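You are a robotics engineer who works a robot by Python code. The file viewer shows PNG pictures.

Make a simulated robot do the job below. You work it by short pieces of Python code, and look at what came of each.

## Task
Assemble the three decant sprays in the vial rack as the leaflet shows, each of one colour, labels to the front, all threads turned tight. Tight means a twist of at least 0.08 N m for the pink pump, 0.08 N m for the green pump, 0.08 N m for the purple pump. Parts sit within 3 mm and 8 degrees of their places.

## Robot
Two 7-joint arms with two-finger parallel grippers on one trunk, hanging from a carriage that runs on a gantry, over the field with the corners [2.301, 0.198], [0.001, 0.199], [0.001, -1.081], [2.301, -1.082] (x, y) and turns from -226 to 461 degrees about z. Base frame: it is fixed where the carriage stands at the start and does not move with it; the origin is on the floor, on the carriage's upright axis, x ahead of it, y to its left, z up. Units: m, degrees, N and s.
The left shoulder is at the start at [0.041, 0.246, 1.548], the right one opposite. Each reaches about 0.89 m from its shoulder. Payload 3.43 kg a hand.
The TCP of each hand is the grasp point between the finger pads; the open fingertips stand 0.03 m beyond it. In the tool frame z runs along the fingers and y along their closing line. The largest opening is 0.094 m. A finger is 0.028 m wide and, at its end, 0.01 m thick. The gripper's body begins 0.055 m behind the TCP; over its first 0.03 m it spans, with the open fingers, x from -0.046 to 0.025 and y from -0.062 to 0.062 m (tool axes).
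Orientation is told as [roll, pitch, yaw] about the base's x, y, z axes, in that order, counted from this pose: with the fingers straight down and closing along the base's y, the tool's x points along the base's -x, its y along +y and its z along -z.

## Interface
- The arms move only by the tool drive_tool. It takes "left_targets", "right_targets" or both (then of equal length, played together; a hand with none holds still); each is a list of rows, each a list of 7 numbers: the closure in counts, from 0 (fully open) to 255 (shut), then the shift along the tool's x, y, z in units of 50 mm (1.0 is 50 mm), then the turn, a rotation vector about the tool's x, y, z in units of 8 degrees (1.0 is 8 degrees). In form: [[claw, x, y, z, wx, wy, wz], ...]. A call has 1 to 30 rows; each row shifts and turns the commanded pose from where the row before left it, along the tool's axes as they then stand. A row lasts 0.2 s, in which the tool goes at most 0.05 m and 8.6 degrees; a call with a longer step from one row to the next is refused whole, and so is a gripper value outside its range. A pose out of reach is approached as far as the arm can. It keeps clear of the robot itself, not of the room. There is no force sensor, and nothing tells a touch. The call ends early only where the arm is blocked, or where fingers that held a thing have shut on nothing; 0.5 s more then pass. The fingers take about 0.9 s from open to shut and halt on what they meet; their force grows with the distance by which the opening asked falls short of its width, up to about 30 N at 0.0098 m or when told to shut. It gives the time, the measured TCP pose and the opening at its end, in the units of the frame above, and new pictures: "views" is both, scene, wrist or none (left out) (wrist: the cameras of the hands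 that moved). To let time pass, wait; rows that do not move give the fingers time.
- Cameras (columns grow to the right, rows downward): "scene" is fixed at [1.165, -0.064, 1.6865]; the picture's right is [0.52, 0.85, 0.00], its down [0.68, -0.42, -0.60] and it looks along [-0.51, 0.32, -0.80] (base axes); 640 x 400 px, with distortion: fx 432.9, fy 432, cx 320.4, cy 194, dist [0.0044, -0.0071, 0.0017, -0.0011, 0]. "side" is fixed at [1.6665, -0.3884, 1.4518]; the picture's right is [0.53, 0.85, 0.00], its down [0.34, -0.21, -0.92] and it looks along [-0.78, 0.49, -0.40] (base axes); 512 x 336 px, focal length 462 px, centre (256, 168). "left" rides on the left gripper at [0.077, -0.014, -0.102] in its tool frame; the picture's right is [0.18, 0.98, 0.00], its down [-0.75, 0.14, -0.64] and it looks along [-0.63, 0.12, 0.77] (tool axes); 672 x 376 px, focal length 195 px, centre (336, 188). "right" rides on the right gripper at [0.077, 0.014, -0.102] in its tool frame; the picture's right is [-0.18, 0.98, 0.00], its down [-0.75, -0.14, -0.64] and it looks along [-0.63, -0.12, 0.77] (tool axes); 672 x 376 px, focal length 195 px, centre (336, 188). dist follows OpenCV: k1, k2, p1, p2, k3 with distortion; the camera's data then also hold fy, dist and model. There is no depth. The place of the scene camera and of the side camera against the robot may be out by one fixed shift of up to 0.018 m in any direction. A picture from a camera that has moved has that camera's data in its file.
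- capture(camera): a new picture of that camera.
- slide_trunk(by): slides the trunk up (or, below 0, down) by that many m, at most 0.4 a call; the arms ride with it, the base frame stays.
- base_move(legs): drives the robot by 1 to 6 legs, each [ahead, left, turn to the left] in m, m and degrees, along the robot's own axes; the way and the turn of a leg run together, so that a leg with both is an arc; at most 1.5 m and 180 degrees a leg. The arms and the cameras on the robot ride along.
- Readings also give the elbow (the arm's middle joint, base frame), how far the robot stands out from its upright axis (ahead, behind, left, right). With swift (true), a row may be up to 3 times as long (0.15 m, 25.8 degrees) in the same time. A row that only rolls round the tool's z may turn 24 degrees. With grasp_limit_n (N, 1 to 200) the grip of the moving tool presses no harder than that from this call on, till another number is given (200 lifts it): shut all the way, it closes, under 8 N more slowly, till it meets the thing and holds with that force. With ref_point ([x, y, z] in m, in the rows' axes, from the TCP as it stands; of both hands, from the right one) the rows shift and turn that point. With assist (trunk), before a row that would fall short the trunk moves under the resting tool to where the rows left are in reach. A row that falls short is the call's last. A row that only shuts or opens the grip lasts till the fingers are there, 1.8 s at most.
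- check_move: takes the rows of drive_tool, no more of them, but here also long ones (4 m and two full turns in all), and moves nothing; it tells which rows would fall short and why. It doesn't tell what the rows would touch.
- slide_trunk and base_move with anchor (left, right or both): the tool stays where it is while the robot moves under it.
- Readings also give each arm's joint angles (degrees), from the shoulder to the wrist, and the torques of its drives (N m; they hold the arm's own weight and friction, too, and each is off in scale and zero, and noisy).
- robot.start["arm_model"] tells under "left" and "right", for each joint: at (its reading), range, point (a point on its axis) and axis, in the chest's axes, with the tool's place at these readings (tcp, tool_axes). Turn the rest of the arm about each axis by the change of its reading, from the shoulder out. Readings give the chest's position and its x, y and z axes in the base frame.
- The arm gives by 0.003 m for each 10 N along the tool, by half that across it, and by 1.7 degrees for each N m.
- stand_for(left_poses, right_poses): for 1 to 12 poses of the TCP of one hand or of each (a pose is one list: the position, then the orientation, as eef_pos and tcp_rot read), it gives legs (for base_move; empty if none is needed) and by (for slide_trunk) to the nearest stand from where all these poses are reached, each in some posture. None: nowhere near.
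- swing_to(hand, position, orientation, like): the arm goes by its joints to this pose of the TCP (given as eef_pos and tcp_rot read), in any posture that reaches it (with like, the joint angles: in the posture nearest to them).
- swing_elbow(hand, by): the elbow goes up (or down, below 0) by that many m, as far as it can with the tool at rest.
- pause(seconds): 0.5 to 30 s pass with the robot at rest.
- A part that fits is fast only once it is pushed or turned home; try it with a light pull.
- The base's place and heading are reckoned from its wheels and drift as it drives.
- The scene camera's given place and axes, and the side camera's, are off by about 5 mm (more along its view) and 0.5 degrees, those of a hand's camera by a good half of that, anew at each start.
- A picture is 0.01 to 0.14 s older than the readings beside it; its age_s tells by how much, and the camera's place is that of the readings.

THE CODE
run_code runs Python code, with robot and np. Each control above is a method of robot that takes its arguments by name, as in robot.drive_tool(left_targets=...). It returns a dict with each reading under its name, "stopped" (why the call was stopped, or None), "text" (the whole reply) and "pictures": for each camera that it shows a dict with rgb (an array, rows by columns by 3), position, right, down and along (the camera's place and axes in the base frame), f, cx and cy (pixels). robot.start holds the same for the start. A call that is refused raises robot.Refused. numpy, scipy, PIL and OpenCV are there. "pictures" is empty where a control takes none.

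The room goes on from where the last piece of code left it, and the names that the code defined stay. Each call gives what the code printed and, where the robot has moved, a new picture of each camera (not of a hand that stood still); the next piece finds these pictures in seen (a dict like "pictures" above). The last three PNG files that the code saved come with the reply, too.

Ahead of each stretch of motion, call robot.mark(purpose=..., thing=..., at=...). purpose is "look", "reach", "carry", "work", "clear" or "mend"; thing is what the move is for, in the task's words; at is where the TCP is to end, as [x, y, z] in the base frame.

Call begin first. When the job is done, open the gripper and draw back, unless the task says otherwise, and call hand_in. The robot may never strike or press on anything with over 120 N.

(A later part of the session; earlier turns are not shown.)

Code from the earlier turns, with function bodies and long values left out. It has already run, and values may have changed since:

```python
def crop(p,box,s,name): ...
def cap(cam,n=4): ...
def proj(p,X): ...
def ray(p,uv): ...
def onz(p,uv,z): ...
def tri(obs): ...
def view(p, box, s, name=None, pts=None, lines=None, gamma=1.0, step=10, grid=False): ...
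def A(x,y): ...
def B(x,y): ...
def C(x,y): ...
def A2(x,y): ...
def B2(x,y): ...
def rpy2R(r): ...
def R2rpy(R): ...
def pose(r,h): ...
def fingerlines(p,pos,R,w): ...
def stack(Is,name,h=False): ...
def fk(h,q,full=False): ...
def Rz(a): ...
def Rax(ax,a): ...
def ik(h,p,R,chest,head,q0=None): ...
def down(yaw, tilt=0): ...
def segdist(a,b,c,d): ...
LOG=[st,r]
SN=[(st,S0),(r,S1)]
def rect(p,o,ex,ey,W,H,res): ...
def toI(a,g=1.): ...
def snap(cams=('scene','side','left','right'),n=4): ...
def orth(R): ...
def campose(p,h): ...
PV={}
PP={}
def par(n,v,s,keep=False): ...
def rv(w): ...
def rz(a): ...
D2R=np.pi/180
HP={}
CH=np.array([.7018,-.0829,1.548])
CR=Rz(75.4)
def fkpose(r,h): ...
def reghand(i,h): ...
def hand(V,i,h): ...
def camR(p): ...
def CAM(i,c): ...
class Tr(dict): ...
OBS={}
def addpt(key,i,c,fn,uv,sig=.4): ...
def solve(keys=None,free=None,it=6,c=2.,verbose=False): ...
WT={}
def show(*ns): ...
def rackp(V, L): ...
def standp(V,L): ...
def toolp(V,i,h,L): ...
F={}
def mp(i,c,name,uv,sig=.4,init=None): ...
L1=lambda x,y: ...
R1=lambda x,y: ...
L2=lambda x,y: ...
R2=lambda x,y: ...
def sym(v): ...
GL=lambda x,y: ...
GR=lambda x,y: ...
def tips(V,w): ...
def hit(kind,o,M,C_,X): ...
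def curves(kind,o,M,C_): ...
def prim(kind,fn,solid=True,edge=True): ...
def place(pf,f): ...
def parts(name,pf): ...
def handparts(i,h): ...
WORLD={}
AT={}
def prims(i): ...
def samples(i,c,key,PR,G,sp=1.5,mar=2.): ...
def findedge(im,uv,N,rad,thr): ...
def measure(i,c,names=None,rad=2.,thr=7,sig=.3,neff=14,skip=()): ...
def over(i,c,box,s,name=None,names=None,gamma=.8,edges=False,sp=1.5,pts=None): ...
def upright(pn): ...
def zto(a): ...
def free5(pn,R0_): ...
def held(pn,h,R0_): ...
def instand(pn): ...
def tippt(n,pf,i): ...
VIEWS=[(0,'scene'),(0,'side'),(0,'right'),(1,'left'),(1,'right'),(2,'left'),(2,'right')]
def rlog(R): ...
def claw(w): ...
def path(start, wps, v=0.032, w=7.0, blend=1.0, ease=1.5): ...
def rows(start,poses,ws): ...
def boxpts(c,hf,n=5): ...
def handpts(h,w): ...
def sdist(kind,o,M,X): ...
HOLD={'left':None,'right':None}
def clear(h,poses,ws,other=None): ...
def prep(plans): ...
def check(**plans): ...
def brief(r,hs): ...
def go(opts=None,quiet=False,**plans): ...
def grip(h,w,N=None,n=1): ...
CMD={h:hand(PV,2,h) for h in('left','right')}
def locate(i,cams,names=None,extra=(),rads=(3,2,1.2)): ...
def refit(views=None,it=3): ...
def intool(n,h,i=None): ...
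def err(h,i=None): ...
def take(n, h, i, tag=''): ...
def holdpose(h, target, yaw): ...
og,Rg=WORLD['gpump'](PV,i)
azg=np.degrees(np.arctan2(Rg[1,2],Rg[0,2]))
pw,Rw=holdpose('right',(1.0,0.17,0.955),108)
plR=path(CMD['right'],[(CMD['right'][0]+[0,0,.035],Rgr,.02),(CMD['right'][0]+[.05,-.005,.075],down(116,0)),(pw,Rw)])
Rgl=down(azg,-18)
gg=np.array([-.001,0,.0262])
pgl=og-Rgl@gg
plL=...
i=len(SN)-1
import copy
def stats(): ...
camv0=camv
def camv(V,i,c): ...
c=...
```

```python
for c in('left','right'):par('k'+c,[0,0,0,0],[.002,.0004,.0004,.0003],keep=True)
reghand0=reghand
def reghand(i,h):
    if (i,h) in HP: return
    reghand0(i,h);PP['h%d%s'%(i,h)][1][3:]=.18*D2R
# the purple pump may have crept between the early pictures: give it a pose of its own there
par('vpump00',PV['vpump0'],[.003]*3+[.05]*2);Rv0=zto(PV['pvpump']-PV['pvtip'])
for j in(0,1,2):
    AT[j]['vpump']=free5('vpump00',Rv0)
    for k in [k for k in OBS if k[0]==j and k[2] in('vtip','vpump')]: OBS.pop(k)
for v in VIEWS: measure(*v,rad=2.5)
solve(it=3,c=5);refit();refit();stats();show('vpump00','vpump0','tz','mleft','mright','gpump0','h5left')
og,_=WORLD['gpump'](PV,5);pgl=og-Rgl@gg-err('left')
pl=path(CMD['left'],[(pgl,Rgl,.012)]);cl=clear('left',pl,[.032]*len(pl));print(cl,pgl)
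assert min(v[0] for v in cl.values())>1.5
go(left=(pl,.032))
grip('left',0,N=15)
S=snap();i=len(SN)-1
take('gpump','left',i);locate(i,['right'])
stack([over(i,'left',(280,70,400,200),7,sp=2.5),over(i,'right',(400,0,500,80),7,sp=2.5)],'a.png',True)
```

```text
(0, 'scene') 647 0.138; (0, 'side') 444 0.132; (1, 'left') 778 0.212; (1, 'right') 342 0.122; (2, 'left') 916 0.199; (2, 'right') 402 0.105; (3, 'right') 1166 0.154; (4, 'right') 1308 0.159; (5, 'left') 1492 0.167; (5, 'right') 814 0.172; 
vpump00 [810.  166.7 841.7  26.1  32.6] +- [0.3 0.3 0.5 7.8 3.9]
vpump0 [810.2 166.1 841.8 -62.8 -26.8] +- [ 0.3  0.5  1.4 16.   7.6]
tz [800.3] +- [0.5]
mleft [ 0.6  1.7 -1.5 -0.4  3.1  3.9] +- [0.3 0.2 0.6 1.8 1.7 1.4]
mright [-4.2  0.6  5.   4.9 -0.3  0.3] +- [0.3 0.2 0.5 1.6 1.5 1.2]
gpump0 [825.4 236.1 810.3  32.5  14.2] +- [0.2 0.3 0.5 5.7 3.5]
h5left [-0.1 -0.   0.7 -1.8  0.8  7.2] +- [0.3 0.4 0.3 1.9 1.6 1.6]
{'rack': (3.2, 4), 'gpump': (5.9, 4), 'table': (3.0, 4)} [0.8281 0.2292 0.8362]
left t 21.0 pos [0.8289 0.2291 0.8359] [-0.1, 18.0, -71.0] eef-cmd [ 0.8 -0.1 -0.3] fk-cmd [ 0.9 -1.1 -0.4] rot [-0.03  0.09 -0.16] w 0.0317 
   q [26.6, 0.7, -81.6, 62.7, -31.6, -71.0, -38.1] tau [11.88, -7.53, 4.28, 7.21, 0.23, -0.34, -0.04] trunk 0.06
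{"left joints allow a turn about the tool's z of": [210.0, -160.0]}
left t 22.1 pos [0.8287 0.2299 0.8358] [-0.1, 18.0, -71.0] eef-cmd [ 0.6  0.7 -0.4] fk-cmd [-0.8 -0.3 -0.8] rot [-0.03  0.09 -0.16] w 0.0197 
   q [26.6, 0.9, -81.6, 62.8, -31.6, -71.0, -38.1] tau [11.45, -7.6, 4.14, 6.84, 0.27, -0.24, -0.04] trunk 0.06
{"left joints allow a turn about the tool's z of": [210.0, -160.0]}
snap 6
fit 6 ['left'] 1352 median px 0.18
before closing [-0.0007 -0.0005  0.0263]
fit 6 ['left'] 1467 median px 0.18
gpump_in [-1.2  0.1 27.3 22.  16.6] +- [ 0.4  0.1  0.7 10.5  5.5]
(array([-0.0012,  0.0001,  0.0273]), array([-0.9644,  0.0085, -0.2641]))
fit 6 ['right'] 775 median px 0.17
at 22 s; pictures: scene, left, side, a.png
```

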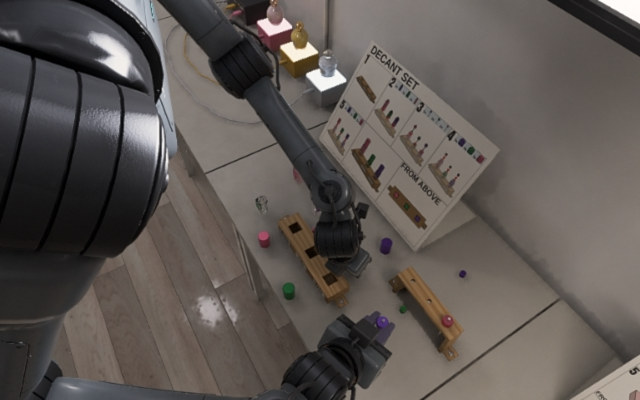

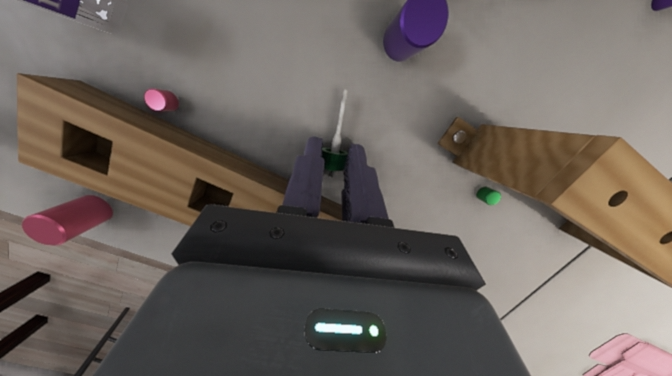

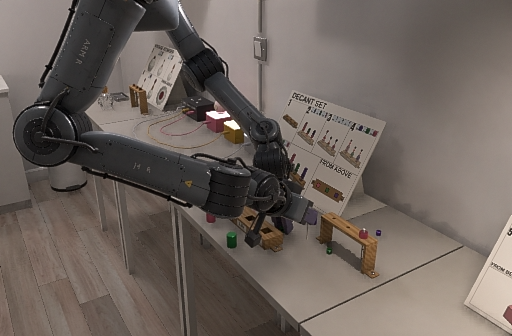

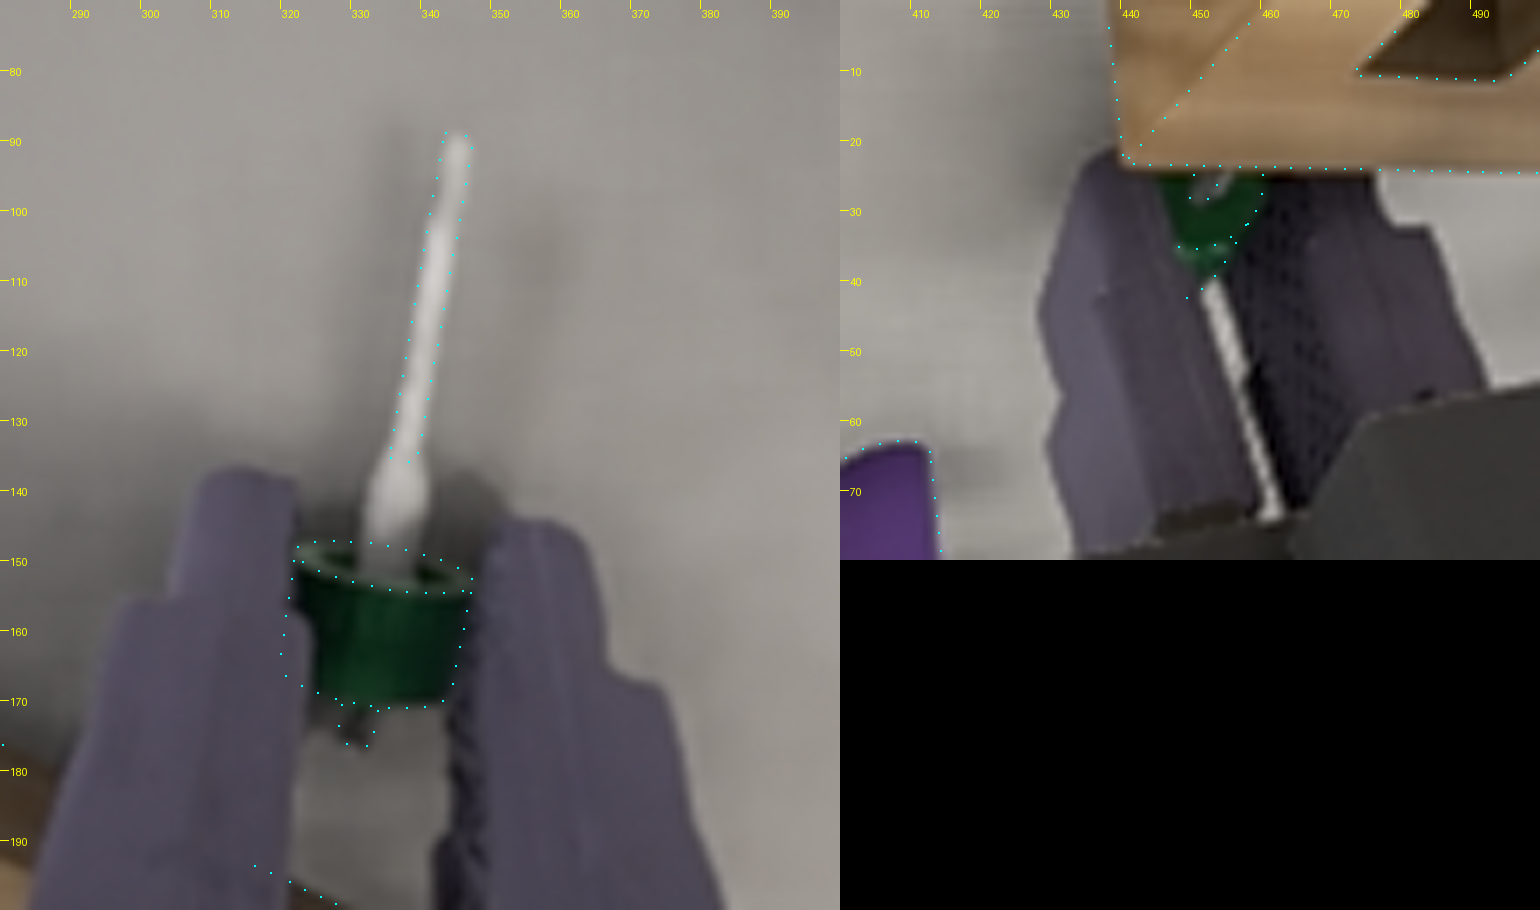

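```python
H1=F['hole1'](PV)[0];print(H1)
for yaw in(10,16,22):
    pe,Re=holdpose('left',H1+[0,0,.017],yaw);print(yaw,R2rpy(Re),clear('left',[(pe,Re)],[.03]))
pa,Ra=holdpose('left',H1+[0,0,.049+.009],16);pe,Re=holdpose('left',H1+[0,0,.017],16)
p0=CMD['left'][0]
plL=path(CMD['left'],[(p0+[0,.002,.04],Rgl,.02),(p0+[.005,.02,.095],down(-50,0)),(pa+[-.03,-.008,.015],down(10,62)),(pa,Ra,.015)])
c=check(left=(plL+[(pe,Re)],0))
q,e,mg=ik('left',pe,Re,CH-[0,0,.06],75.4,np.array(LOG[-1]['left_joint angles']));print(q,fk('left',q,True)[2]@CR.T+CH-[0,0,.06])
```

```text
[0.9455 0.2977 0.8801]
10 [  1.8464 -74.6765   8.2192] {'stand': (1.6, 0), 'table': (21.3, 0), 'held-stand': (-2.9, 0)}
16 [  1.8464 -74.6765  14.2192] {'rack': (9.9, 0), 'stand': (1.6, 0), 'table': (21.3, 0), 'held-stand': (-2.9, 0)}
22 [  1.8464 -74.6765  20.2192] {'rack': (0.0, 0), 'stand': (1.6, 0), 'table': (21.3, 0), 'held-stand': (-2.9, 0)}
rows 24
left clearance {'rack': (7.2, 0), 'table': (8.1, 0), 'held-rack': (21.9, 0), 'held-table': (4.5, 0), 'held-stand': (-2.9, 23), 'stand': (1.5, 23)}
every row is in reach
[ 16.0839   9.7299 -68.5404  59.5755   2.97    16.2259  20.3829] [[ 0.5443 -0.0005  1.488 ]
 [ 0.4736  0.0179  1.488 ]
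 [ 0.464   0.0491  1.3917]
 [ 0.4725  0.1265  1.1656]
 [ 0.6817  0.2132  0.9929]
 [ 0.7439  0.2393  0.9534]
 [ 0.7948  0.2541  0.9388]]
at 22 s; pictures: scene, side
```

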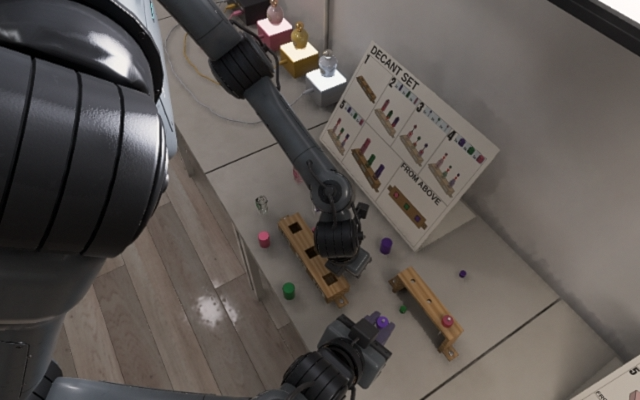

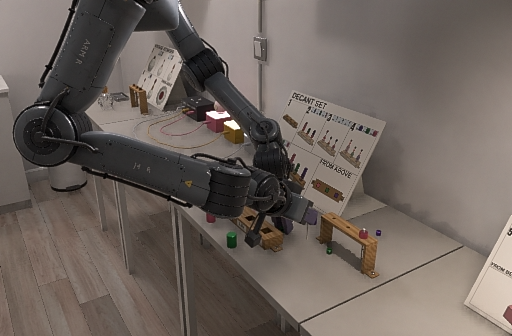

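```python
def holdpose(h,target,yaw,upr=False):
    g,a=intool(HOLD[h],h);t=0 if upr else np.degrees(np.arctan2(-a[0],-a[2]));R=down(yaw,t)
    return np.array(target)-R@g,R
pa,Ra=holdpose('left',H1+[0,0,.049+.009],11)
plL=path(CMD['left'],[(p0+[0,.002,.04],Rgl,.02),(p0+[.005,.025,.095],down(-50,0)),(pa+[-.03,-.006,.015],down(6,62)),(pa,Ra,.015)])
c=check(left=(plL,0));assert 'every row' in c['text']
robot.mark(purpose='carry',thing='green pump',at=(pa-[0,0,.041]).tolist())
go(left=(plL,0))
S=snap();i=len(SN)-1
locate(i,['left','right'],extra=['gpump_in']);refit([(i,'left'),(i,'right')])
show('gpump_in','leng');print(intool('gpump','left'),err('left'))
def inworld(n,i=None):
    i=len(SN)-1 if i is None else i
    o,R=WORLD[n](PV,i);return o,R[:,2]
o,a=inworld('gpump');H1=F['hole1'](PV)[0];print('collar',o-H1,'tip',o-a*PV['leng']-H1)
stack([over(i,'left',(290,60,390,190),7,sp=2.5),over(i,'right',(H1+[0,0,.03],(40,45)),10,sp=2.5)],'a.png',True)
```

```text
rows 22
left clearance {'rack': (7.3, 0), 'table': (8.3, 0), 'held-rack': (21.9, 0), 'held-table': (4.7, 0), 'held-stand': (9.0, 21)}
every row is in reach
left t 26.9 pos [0.9195 0.2919 0.9441] [0.5, -74.9, 10.7] eef-cmd [ 0.1 -0.7 -0.1] fk-cmd [-0.4 -0.9 -0.4] rot [ 0.17 -0.19  0.18] w 0.0196 
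   q [-0.7, -9.8, -9.7, 63.4, -47.3, -6.3, -26.5] tau [8.2, -7.92, -1.49, 8.21, -0.94, 0.82, -0.02] trunk 0.06
{"left joints allow a turn about the tool's z of": [250.0, 0.0]}
snap 7
fit 7 ['left', 'right'] 1248 median px 0.22
gpump_in [-1.1  0.  26.5  7.9  8. ] +- [0.2 0.1 0.3 5.5 3.3]
leng [49.1] +- [0.3]
(array([-0.0011,  0.    ,  0.0265]), array([-0.9601,  0.005 , -0.2796])) [-0.0002 -0.0011 -0.0008]
collar [-0.001  -0.0013  0.0571] tip [-0.0001 -0.0014  0.008 ]
at 27 s; pictures: scene, left, side, a.png
```

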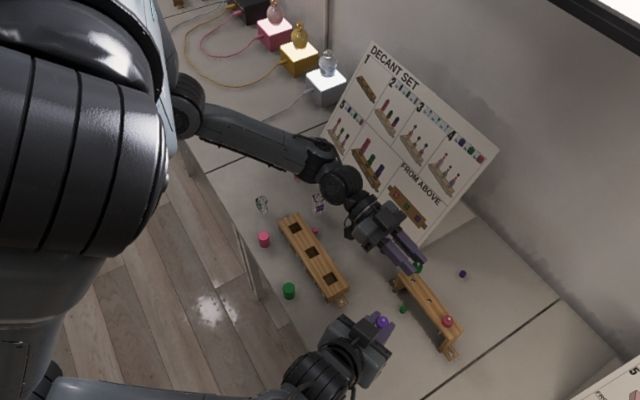

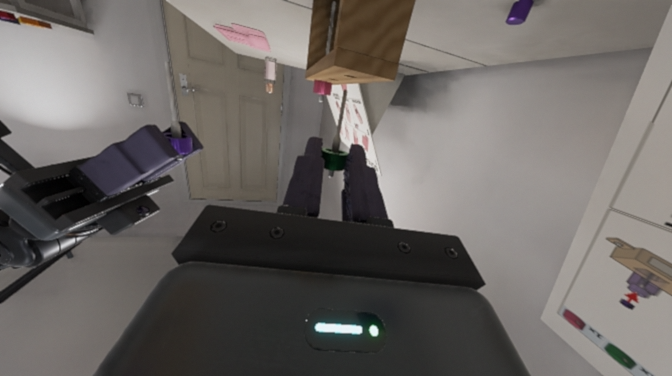

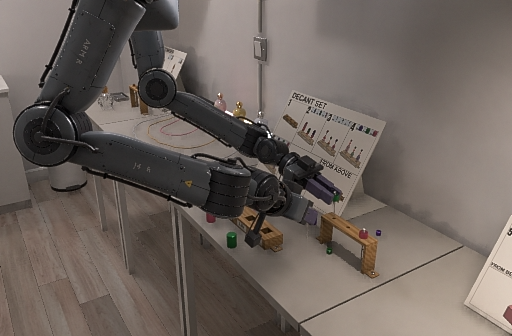

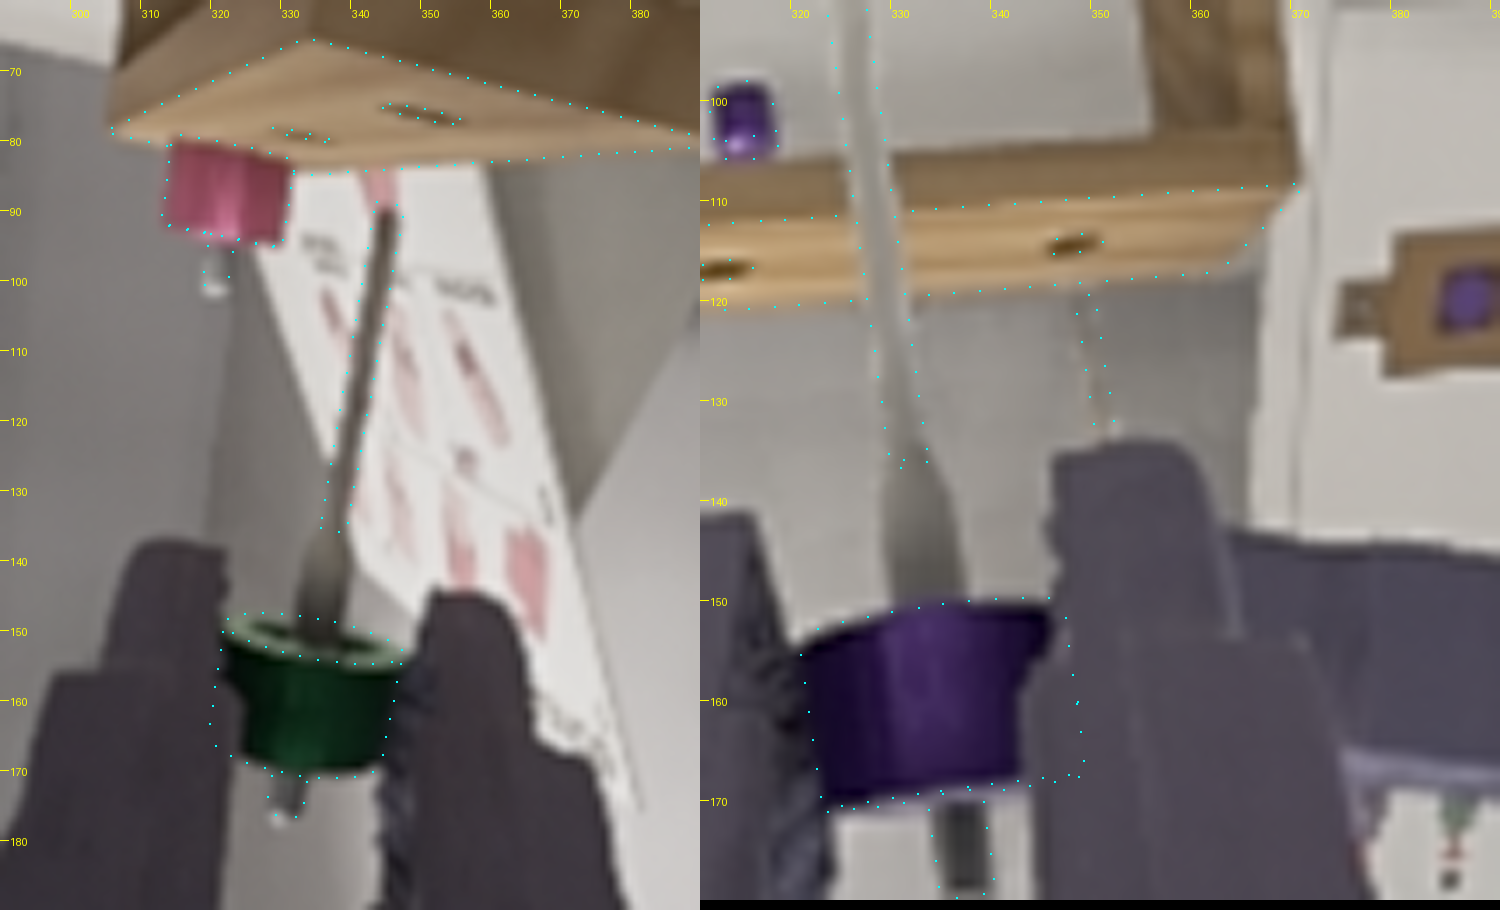

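```python
e=err('left')
p1,R1_=holdpose('left',H1+[0,0,.052],11);pe,Re=holdpose('left',H1+[0,0,.0175],11)
plL=path(CMD['left'],[(p1-e,R1_,.005),(pe-e,Re,.01)])
c=check(left=(plL,0));assert 'every row' in c['text']
go(left=(plL,0))
S=snap();i=len(SN)-1
locate(i,['left','right'])
o,a=inworld('gpump');print('collar',o-H1,'axis',a,err('left'))
stack([over(i,'left',(280,100,390,200),7,sp=2.5),over(i,'right',(H1+[0,0,.0],(40,45)),9,sp=2.5)],'a.png',True)
over(7,'left',(150,40,230,175),8,'b.png',sp=2.5);print(intool('vpump','right'))
```

```text
rows 7
left clearance {'held-stand': (-2.8, 4), 'stand': (2.8, 6)}
every row is in reach
left t 28.6 pos [0.9202 0.2926 0.9047] [-0.8, -73.9, 11.8] eef-cmd [-0.3 -1.4 -0.4] fk-cmd [ 0.2 -1.6 -0.6] rot [-0.19 -0.18  0.03] w 0.0196 
   q [4.5, -9.4, -10.8, 50.6, -45.7, -0.4, -30.3] tau [9.62, -8.06, -1.35, 7.28, -1.2, 0.9, -0.08] trunk 0.06
{"left joints allow a turn about the tool's z of": [250.0, 0.0]}
snap 8
fit 8 ['left', 'right'] 1142 median px 0.22
collar [ 0.0008 -0.0001  0.0189] axis [-0.0037  0.0104  0.9999] [ 0.0007 -0.0012  0.0006]
(array([-0.0035, -0.0002,  0.0256]), array([-0.8092, -0.0123, -0.5874]))
at 29 s; pictures: scene, left, side, a.png, b.png
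```

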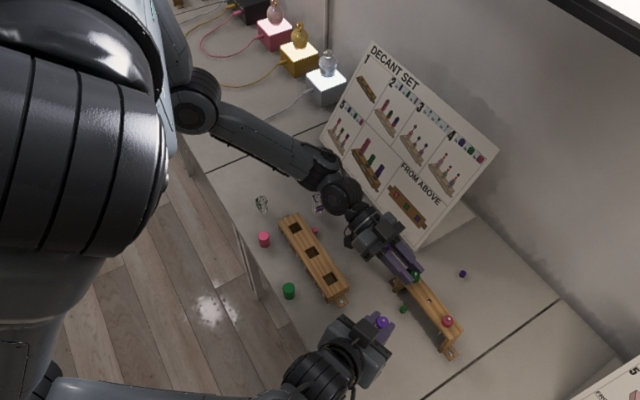

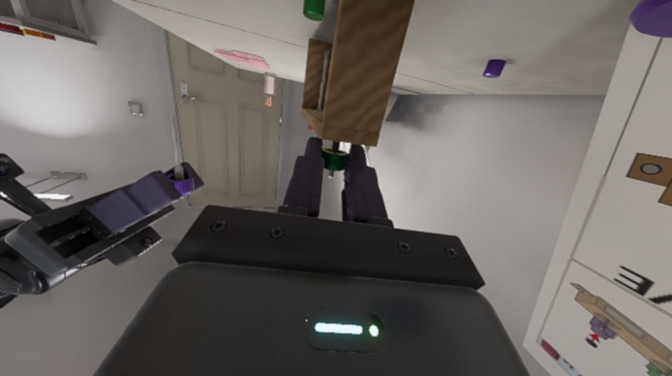

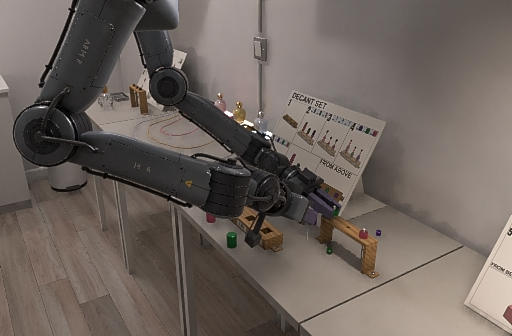

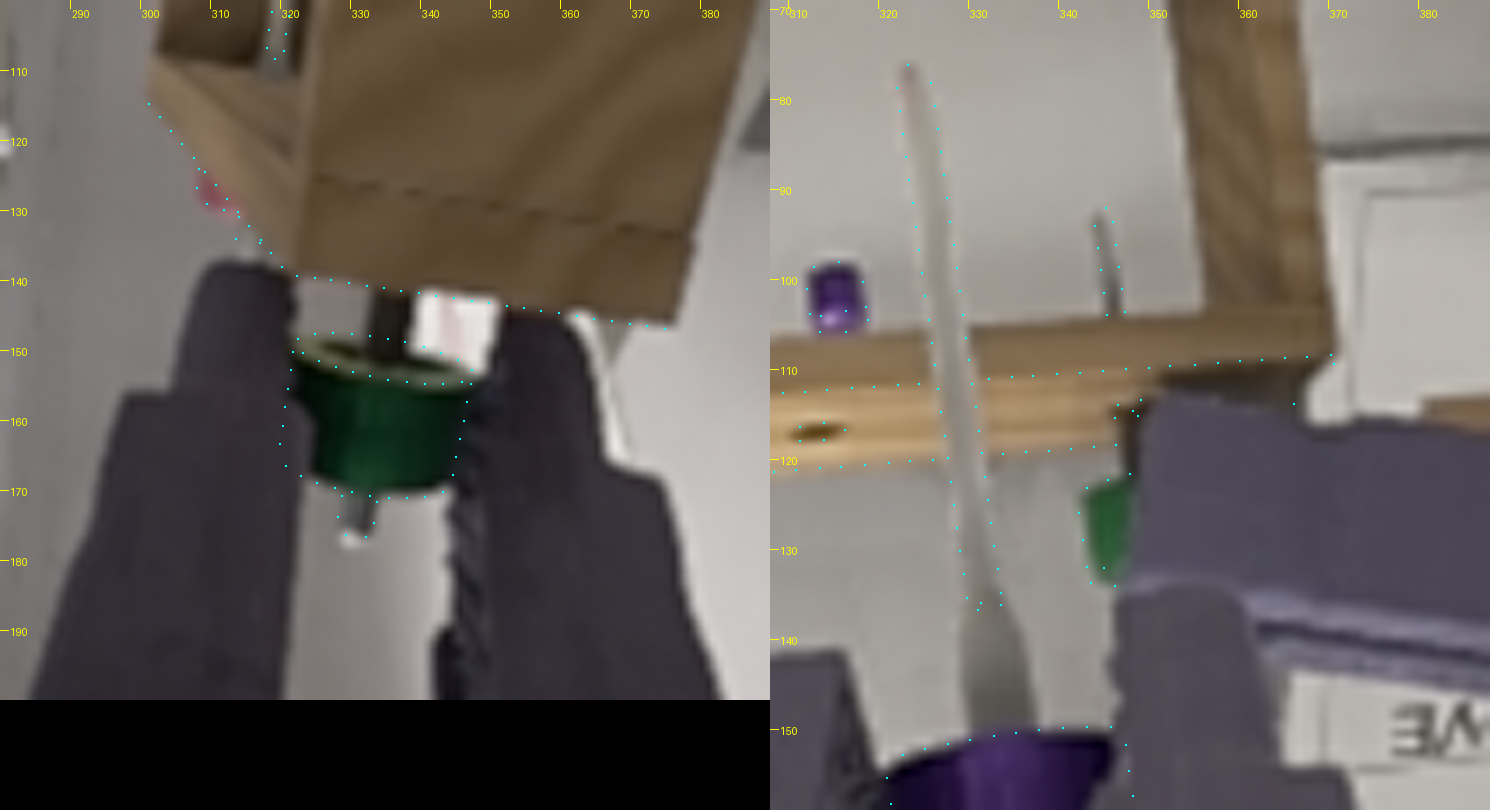

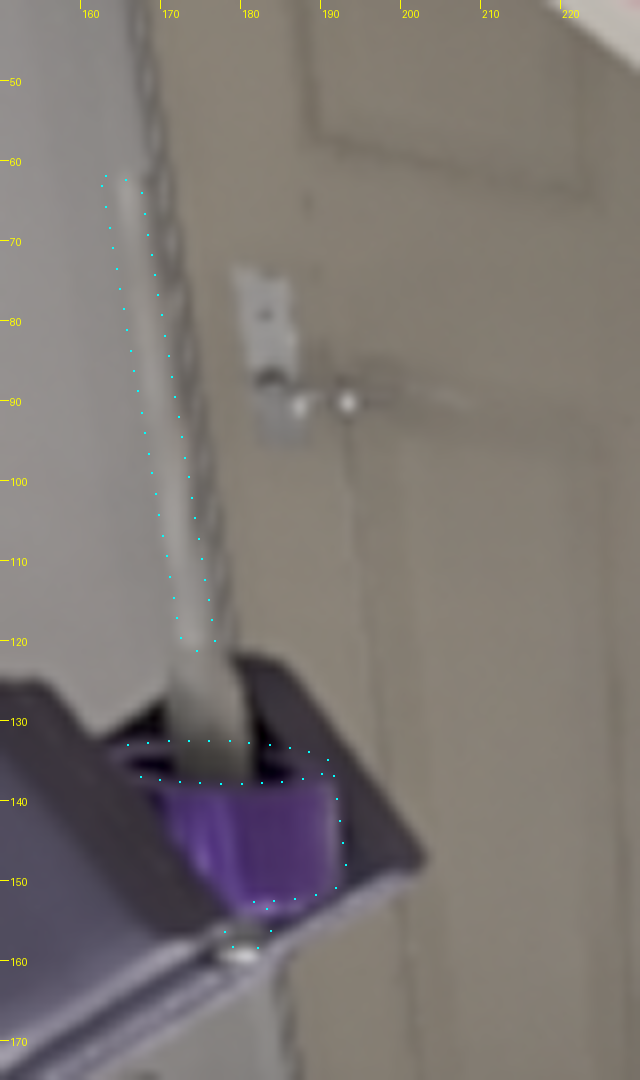

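```python
go(left=([(CMD['left'][0]+[-.0005,0,-.0025],CMD['left'][1])],0),quiet=True)
robot.mark(purpose='clear',thing='green pump',at=(CMD['left'][0]+[-.04,-.01,.03]).tolist())
grip('left',.036)
par('gpump1',H1[:2],.002);WORLD['gpump']=instand('gpump1');HOLD['left']=None
S=snap();i=len(SN)-1;locate(i,['left','right'],extra=['gpump1']);show('gpump1')
stack([over(i,'left',(280,100,390,200),6,sp=2.5),over(i,'right',(H1+[0,0,.0],(40,35)),9,sp=2.5)],'a.png',True)
stack([over(5,'left',(0,0,180,60),8,sp=3,gamma=1),over(5,'left',(0,90,60,145),8,sp=3,gamma=1),over(4,'right',(545,175,672,255),8,sp=3,gamma=1)],'b.png')
stack([over(5,'right',(515,15,615,105),8,sp=3,gamma=1.2),view(SN[5][1]['right'],(515,15,615,105),8,gamma=1.2)],'c.png',True)
```

```text
left t 29.8 pos [0.9203 0.2938 0.9028] [-0.8, -73.9, 11.7] eef-cmd [ 0.3 -0.2  0.2] fk-cmd [ 1.  -1.4 -0.1] rot [-0.19 -0.18 -0.07] w 0.0359 
   q [4.9, -9.4, -10.9, 49.7, -45.6, 0.1, -30.6] tau [9.66, -7.71, -0.87, 7.6, -1.21, 0.8, 0.01] trunk 0.06
{"left joints allow a turn about the tool's z of": [250.0, 0.0]}
snap 9
fit 9 ['left', 'right'] 1109 median px 0.21
gpump1 [946.1 297.7] +- [0.1 0.1]
at 30 s; pictures: scene, left, side, a.png, b.png, c.png
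```

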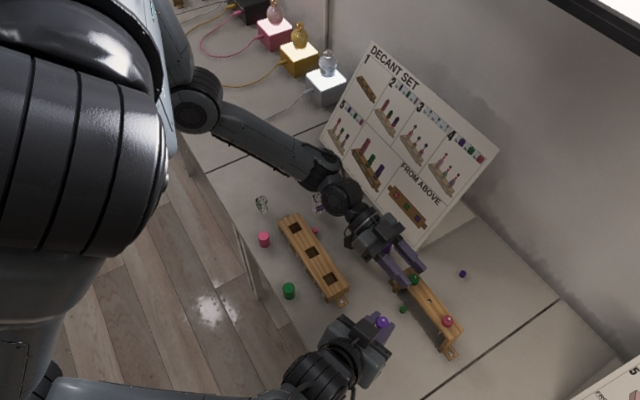

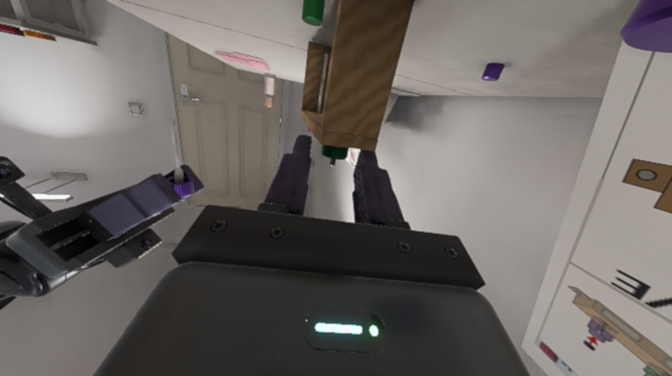

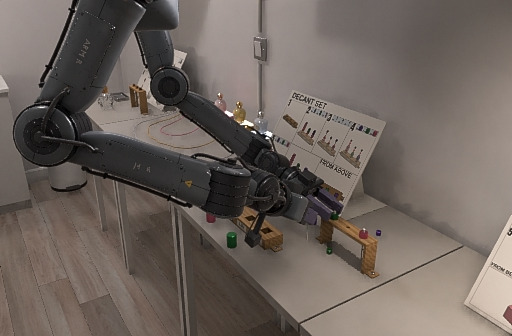

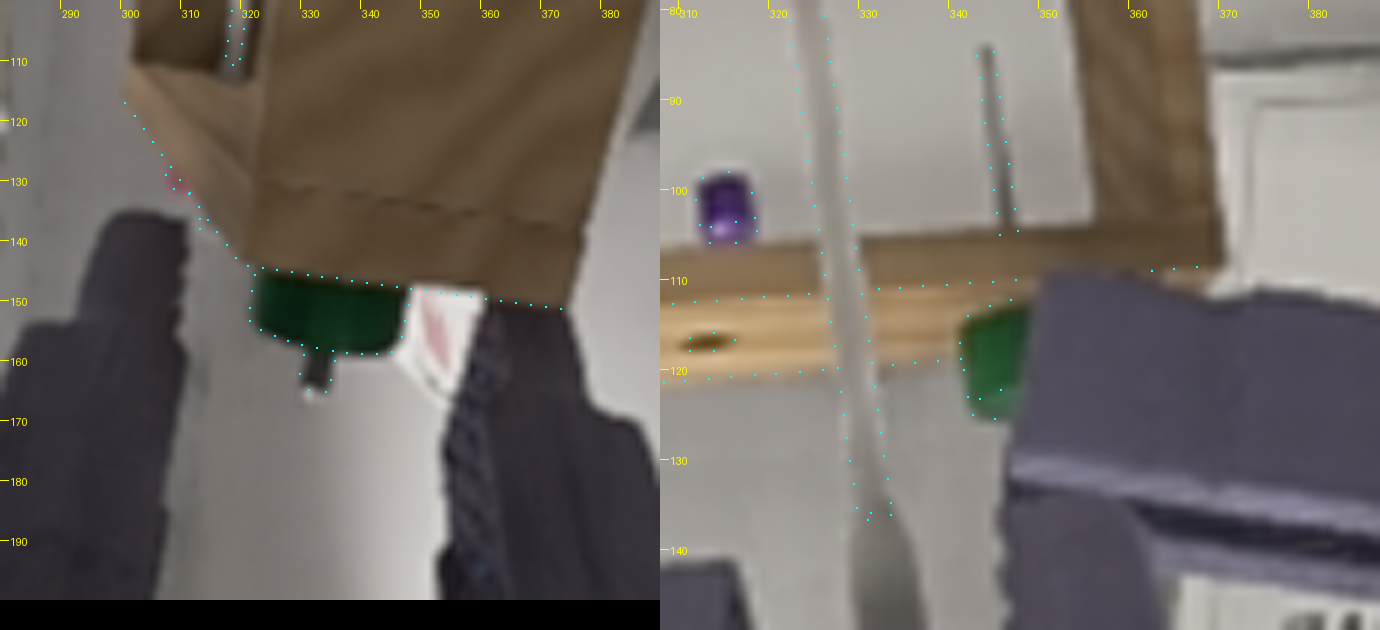

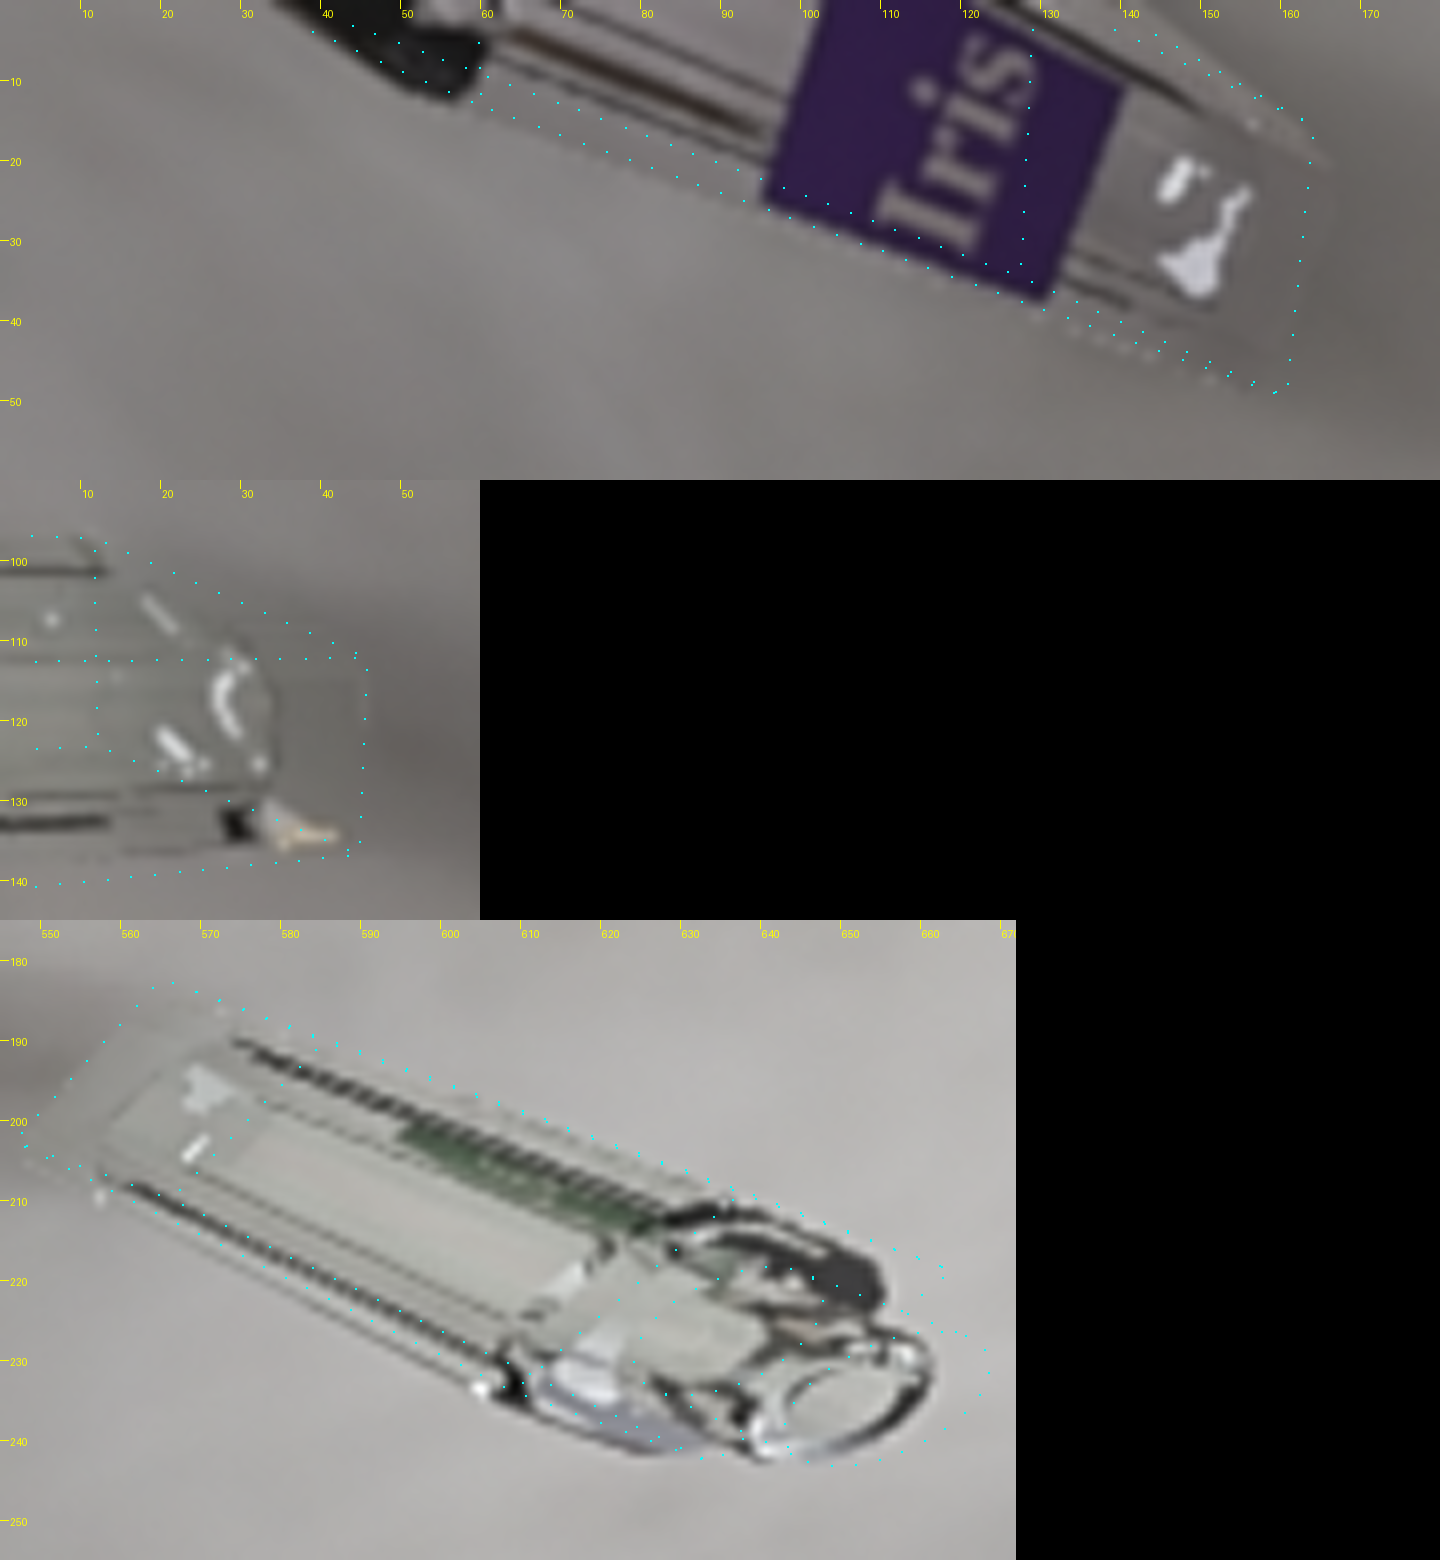

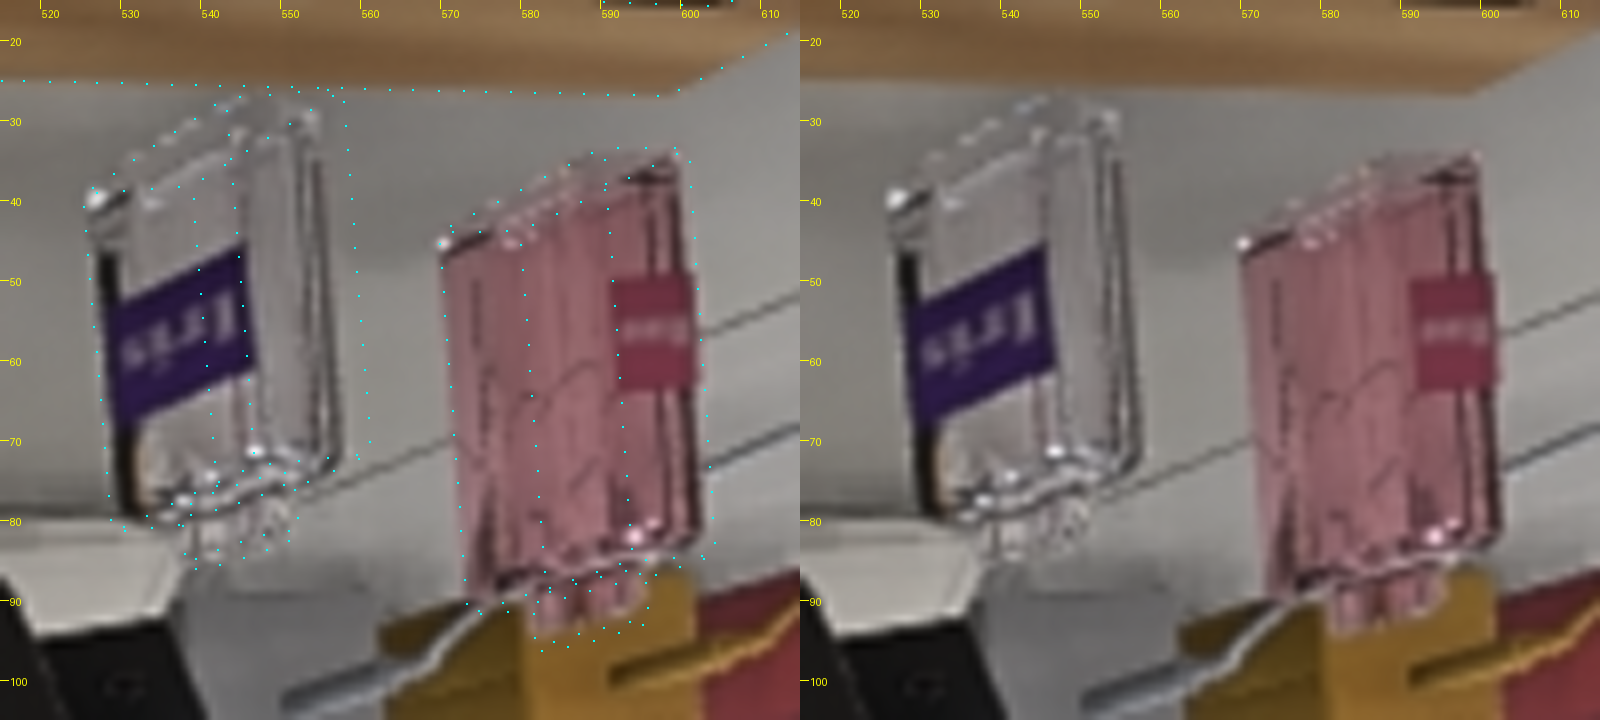

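```python
par('label',[.0105,.02,.04,.0003],[.002,.005,.005,.0002]);par('vial',[.022,.0065,.008],[.002,.001,.002])
par('vvial0',np.r_[PV['vvial0'][:2],np.pi/2],[.02,.02,.1])
for n in'pg':par(n+'vial0',PV[n+'vial0'],[.02,.02,.1])
parts0=parts
def parts(name,pf):
    P_=parts0(name,pf)
    if name[1:]=='vial':
        def fn(V):
            o,R=pf(V);l=V['label'];return o+R[:,2]*(l[1]+l[2])/2,np.stack([R[:,0]*l[0],R[:,2]*(l[2]-l[1])/2,-R[:,1]*(V['vial'][0]/2+l[3])],1)
        P_[(name,'label')]=prim('sq',fn,solid=False)
    return P_
def objp(n,i,f):
    prims(i);pf=AT[i][n]
    def fn(V): o,R=pf(V,i);return np.atleast_2d(f(V))@R.T+o
    return fn
def labc(V,k): l=V['label'];return [l[0]*(1 if k[1]=='R' else -1),-V['vial'][0]/2-l[3],l[2] if k[0]=='T' else l[1]]
def addlabel(i,c,n,d,sig=.4):
    addpt(n+'lab',i,c,objp(n,i,lambda V:[labc(V,k) for k in d]),list(d.values()),sig)
def addneck(i,c,n,uv,sig=.5): addpt(n+'neck',i,c,objp(n,i,lambda V:[0,0,V['vh'+n[0]][0]+V['vial'][2]]),uv,sig)
def addline(key,i,c,fn,uvs,sig=.4):
    uvs=np.atleast_2d(np.array(uvs,float))
    def res(V):
        a,b=proj(camv(V,i,c),fn(V));t=(b-a)/np.linalg.norm(b-a);return (uvs-a)@np.array([-t[1],t[0]])/sig
    OBS[(i,c,key)]=res
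def addvert(i,c,n,uvs,sig=.4):
    # pixels on upright edges of a vial's body: each goes to the nearest edge
    for j,uv in enumerate(uvs):
        best=None
        for a,b in((1,1),(1,-1),(-1,1),(-1,-1)):
            fn=objp(n,i,lambda V,a=a,b=b:[[a*V['vial'][0]/2,b*V['vial'][0]/2,z] for z in(0,.05)])
            addline('tmp',i,c,fn,uv);e=abs(OBS.pop((i,c,'tmp'))(PV)[0])
            if best is None or e<best[0]:best=(e,fn)
        addline(n+'v%d'%j,i,c,best[1],uv,sig)
Cc=lambda x,y:(515+(x-800)/8,15+y/8)
addlabel(5,'left','vvial',dict(TL=(761/8,200/8),BL=(1048/8,301/8),BR=(1128/8,88/8)))
addlabel(5,'right','vvial',dict(BL=Cc(1044,243),TL=Cc(1056,369),TR=Cc(921,429),BR=Cc(910,305)))
addlabel(5,'right','pvial',dict(BL=Cc(1495,272),TL=Cc(1500,388),TR=Cc(1418,392),BR=Cc(1411,277)))
addvert(5,'right','vvial',[Cc(897,280),Cc(915,490),Cc(1141,440)]);addvert(5,'right','pvial',[Cc(1243,300),Cc(1263,570)])
G4=lambda x,y:(545+x/8,175+(y-920)/8);G3=lambda x,y:(520+x/9,170+(y-630)/9)
addneck(4,'right','gvial',G4(843,1396));addneck(3,'right','gvial',G3(763,1063));addneck(2,'left','gvial',L2(1089,124))
addneck(5,'right','pvial',Cc(1392,621),.8);addneck(5,'right','vvial',Cc(1040,545),.8);addneck(2,'left','vvial',L2(936,520),.7);addneck(2,'left','pvial',L2(1229,548),.7)
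addvert(4,'right','gvial',[G4(200,1252),G4(420,1370)])
solve(free=['label','vial','pvial0','gvial0','vvial0','vhp','vhg','vhv'],c=20,it=3);solve(it=3,c=2.5)
show('label','vial','pvial0','gvial0','vvial0','vhp','vhg','vhv')
stack([over(5,'left',(0,0,180,60),6,sp=3,gamma=1),over(4,'right',(545,175,672,255),6,sp=3,gamma=1),over(5,'right',(515,15,615,105),6,sp=3,gamma=1.2)],'a.png')
over(2,'left',(270,10,380,150),8,'b.png',sp=2.5)
```

```text
label [ 9.1 23.5 45.3  0.4] +- [0.1 0.3 0.3 0.2]
vial [22.2  6.5  7.9] +- [0.3 1.  1.9]
pvial0 [548.5 261.8  95.7] +- [ 0.9  0.6 22.2]
gvial0 [587.7 137.7 123.6] +- [ 0.6  0.4 39.5]
vvial0 [ 659.   251.3 1411.7] +- [ 0.4  0.3 12.2]
vhp [76.4] +- [2.2]
vhg [50.2] +- [1.9]
vhv [61.9] +- [2.2]
at 30 s; pictures: a.png, b.png
```

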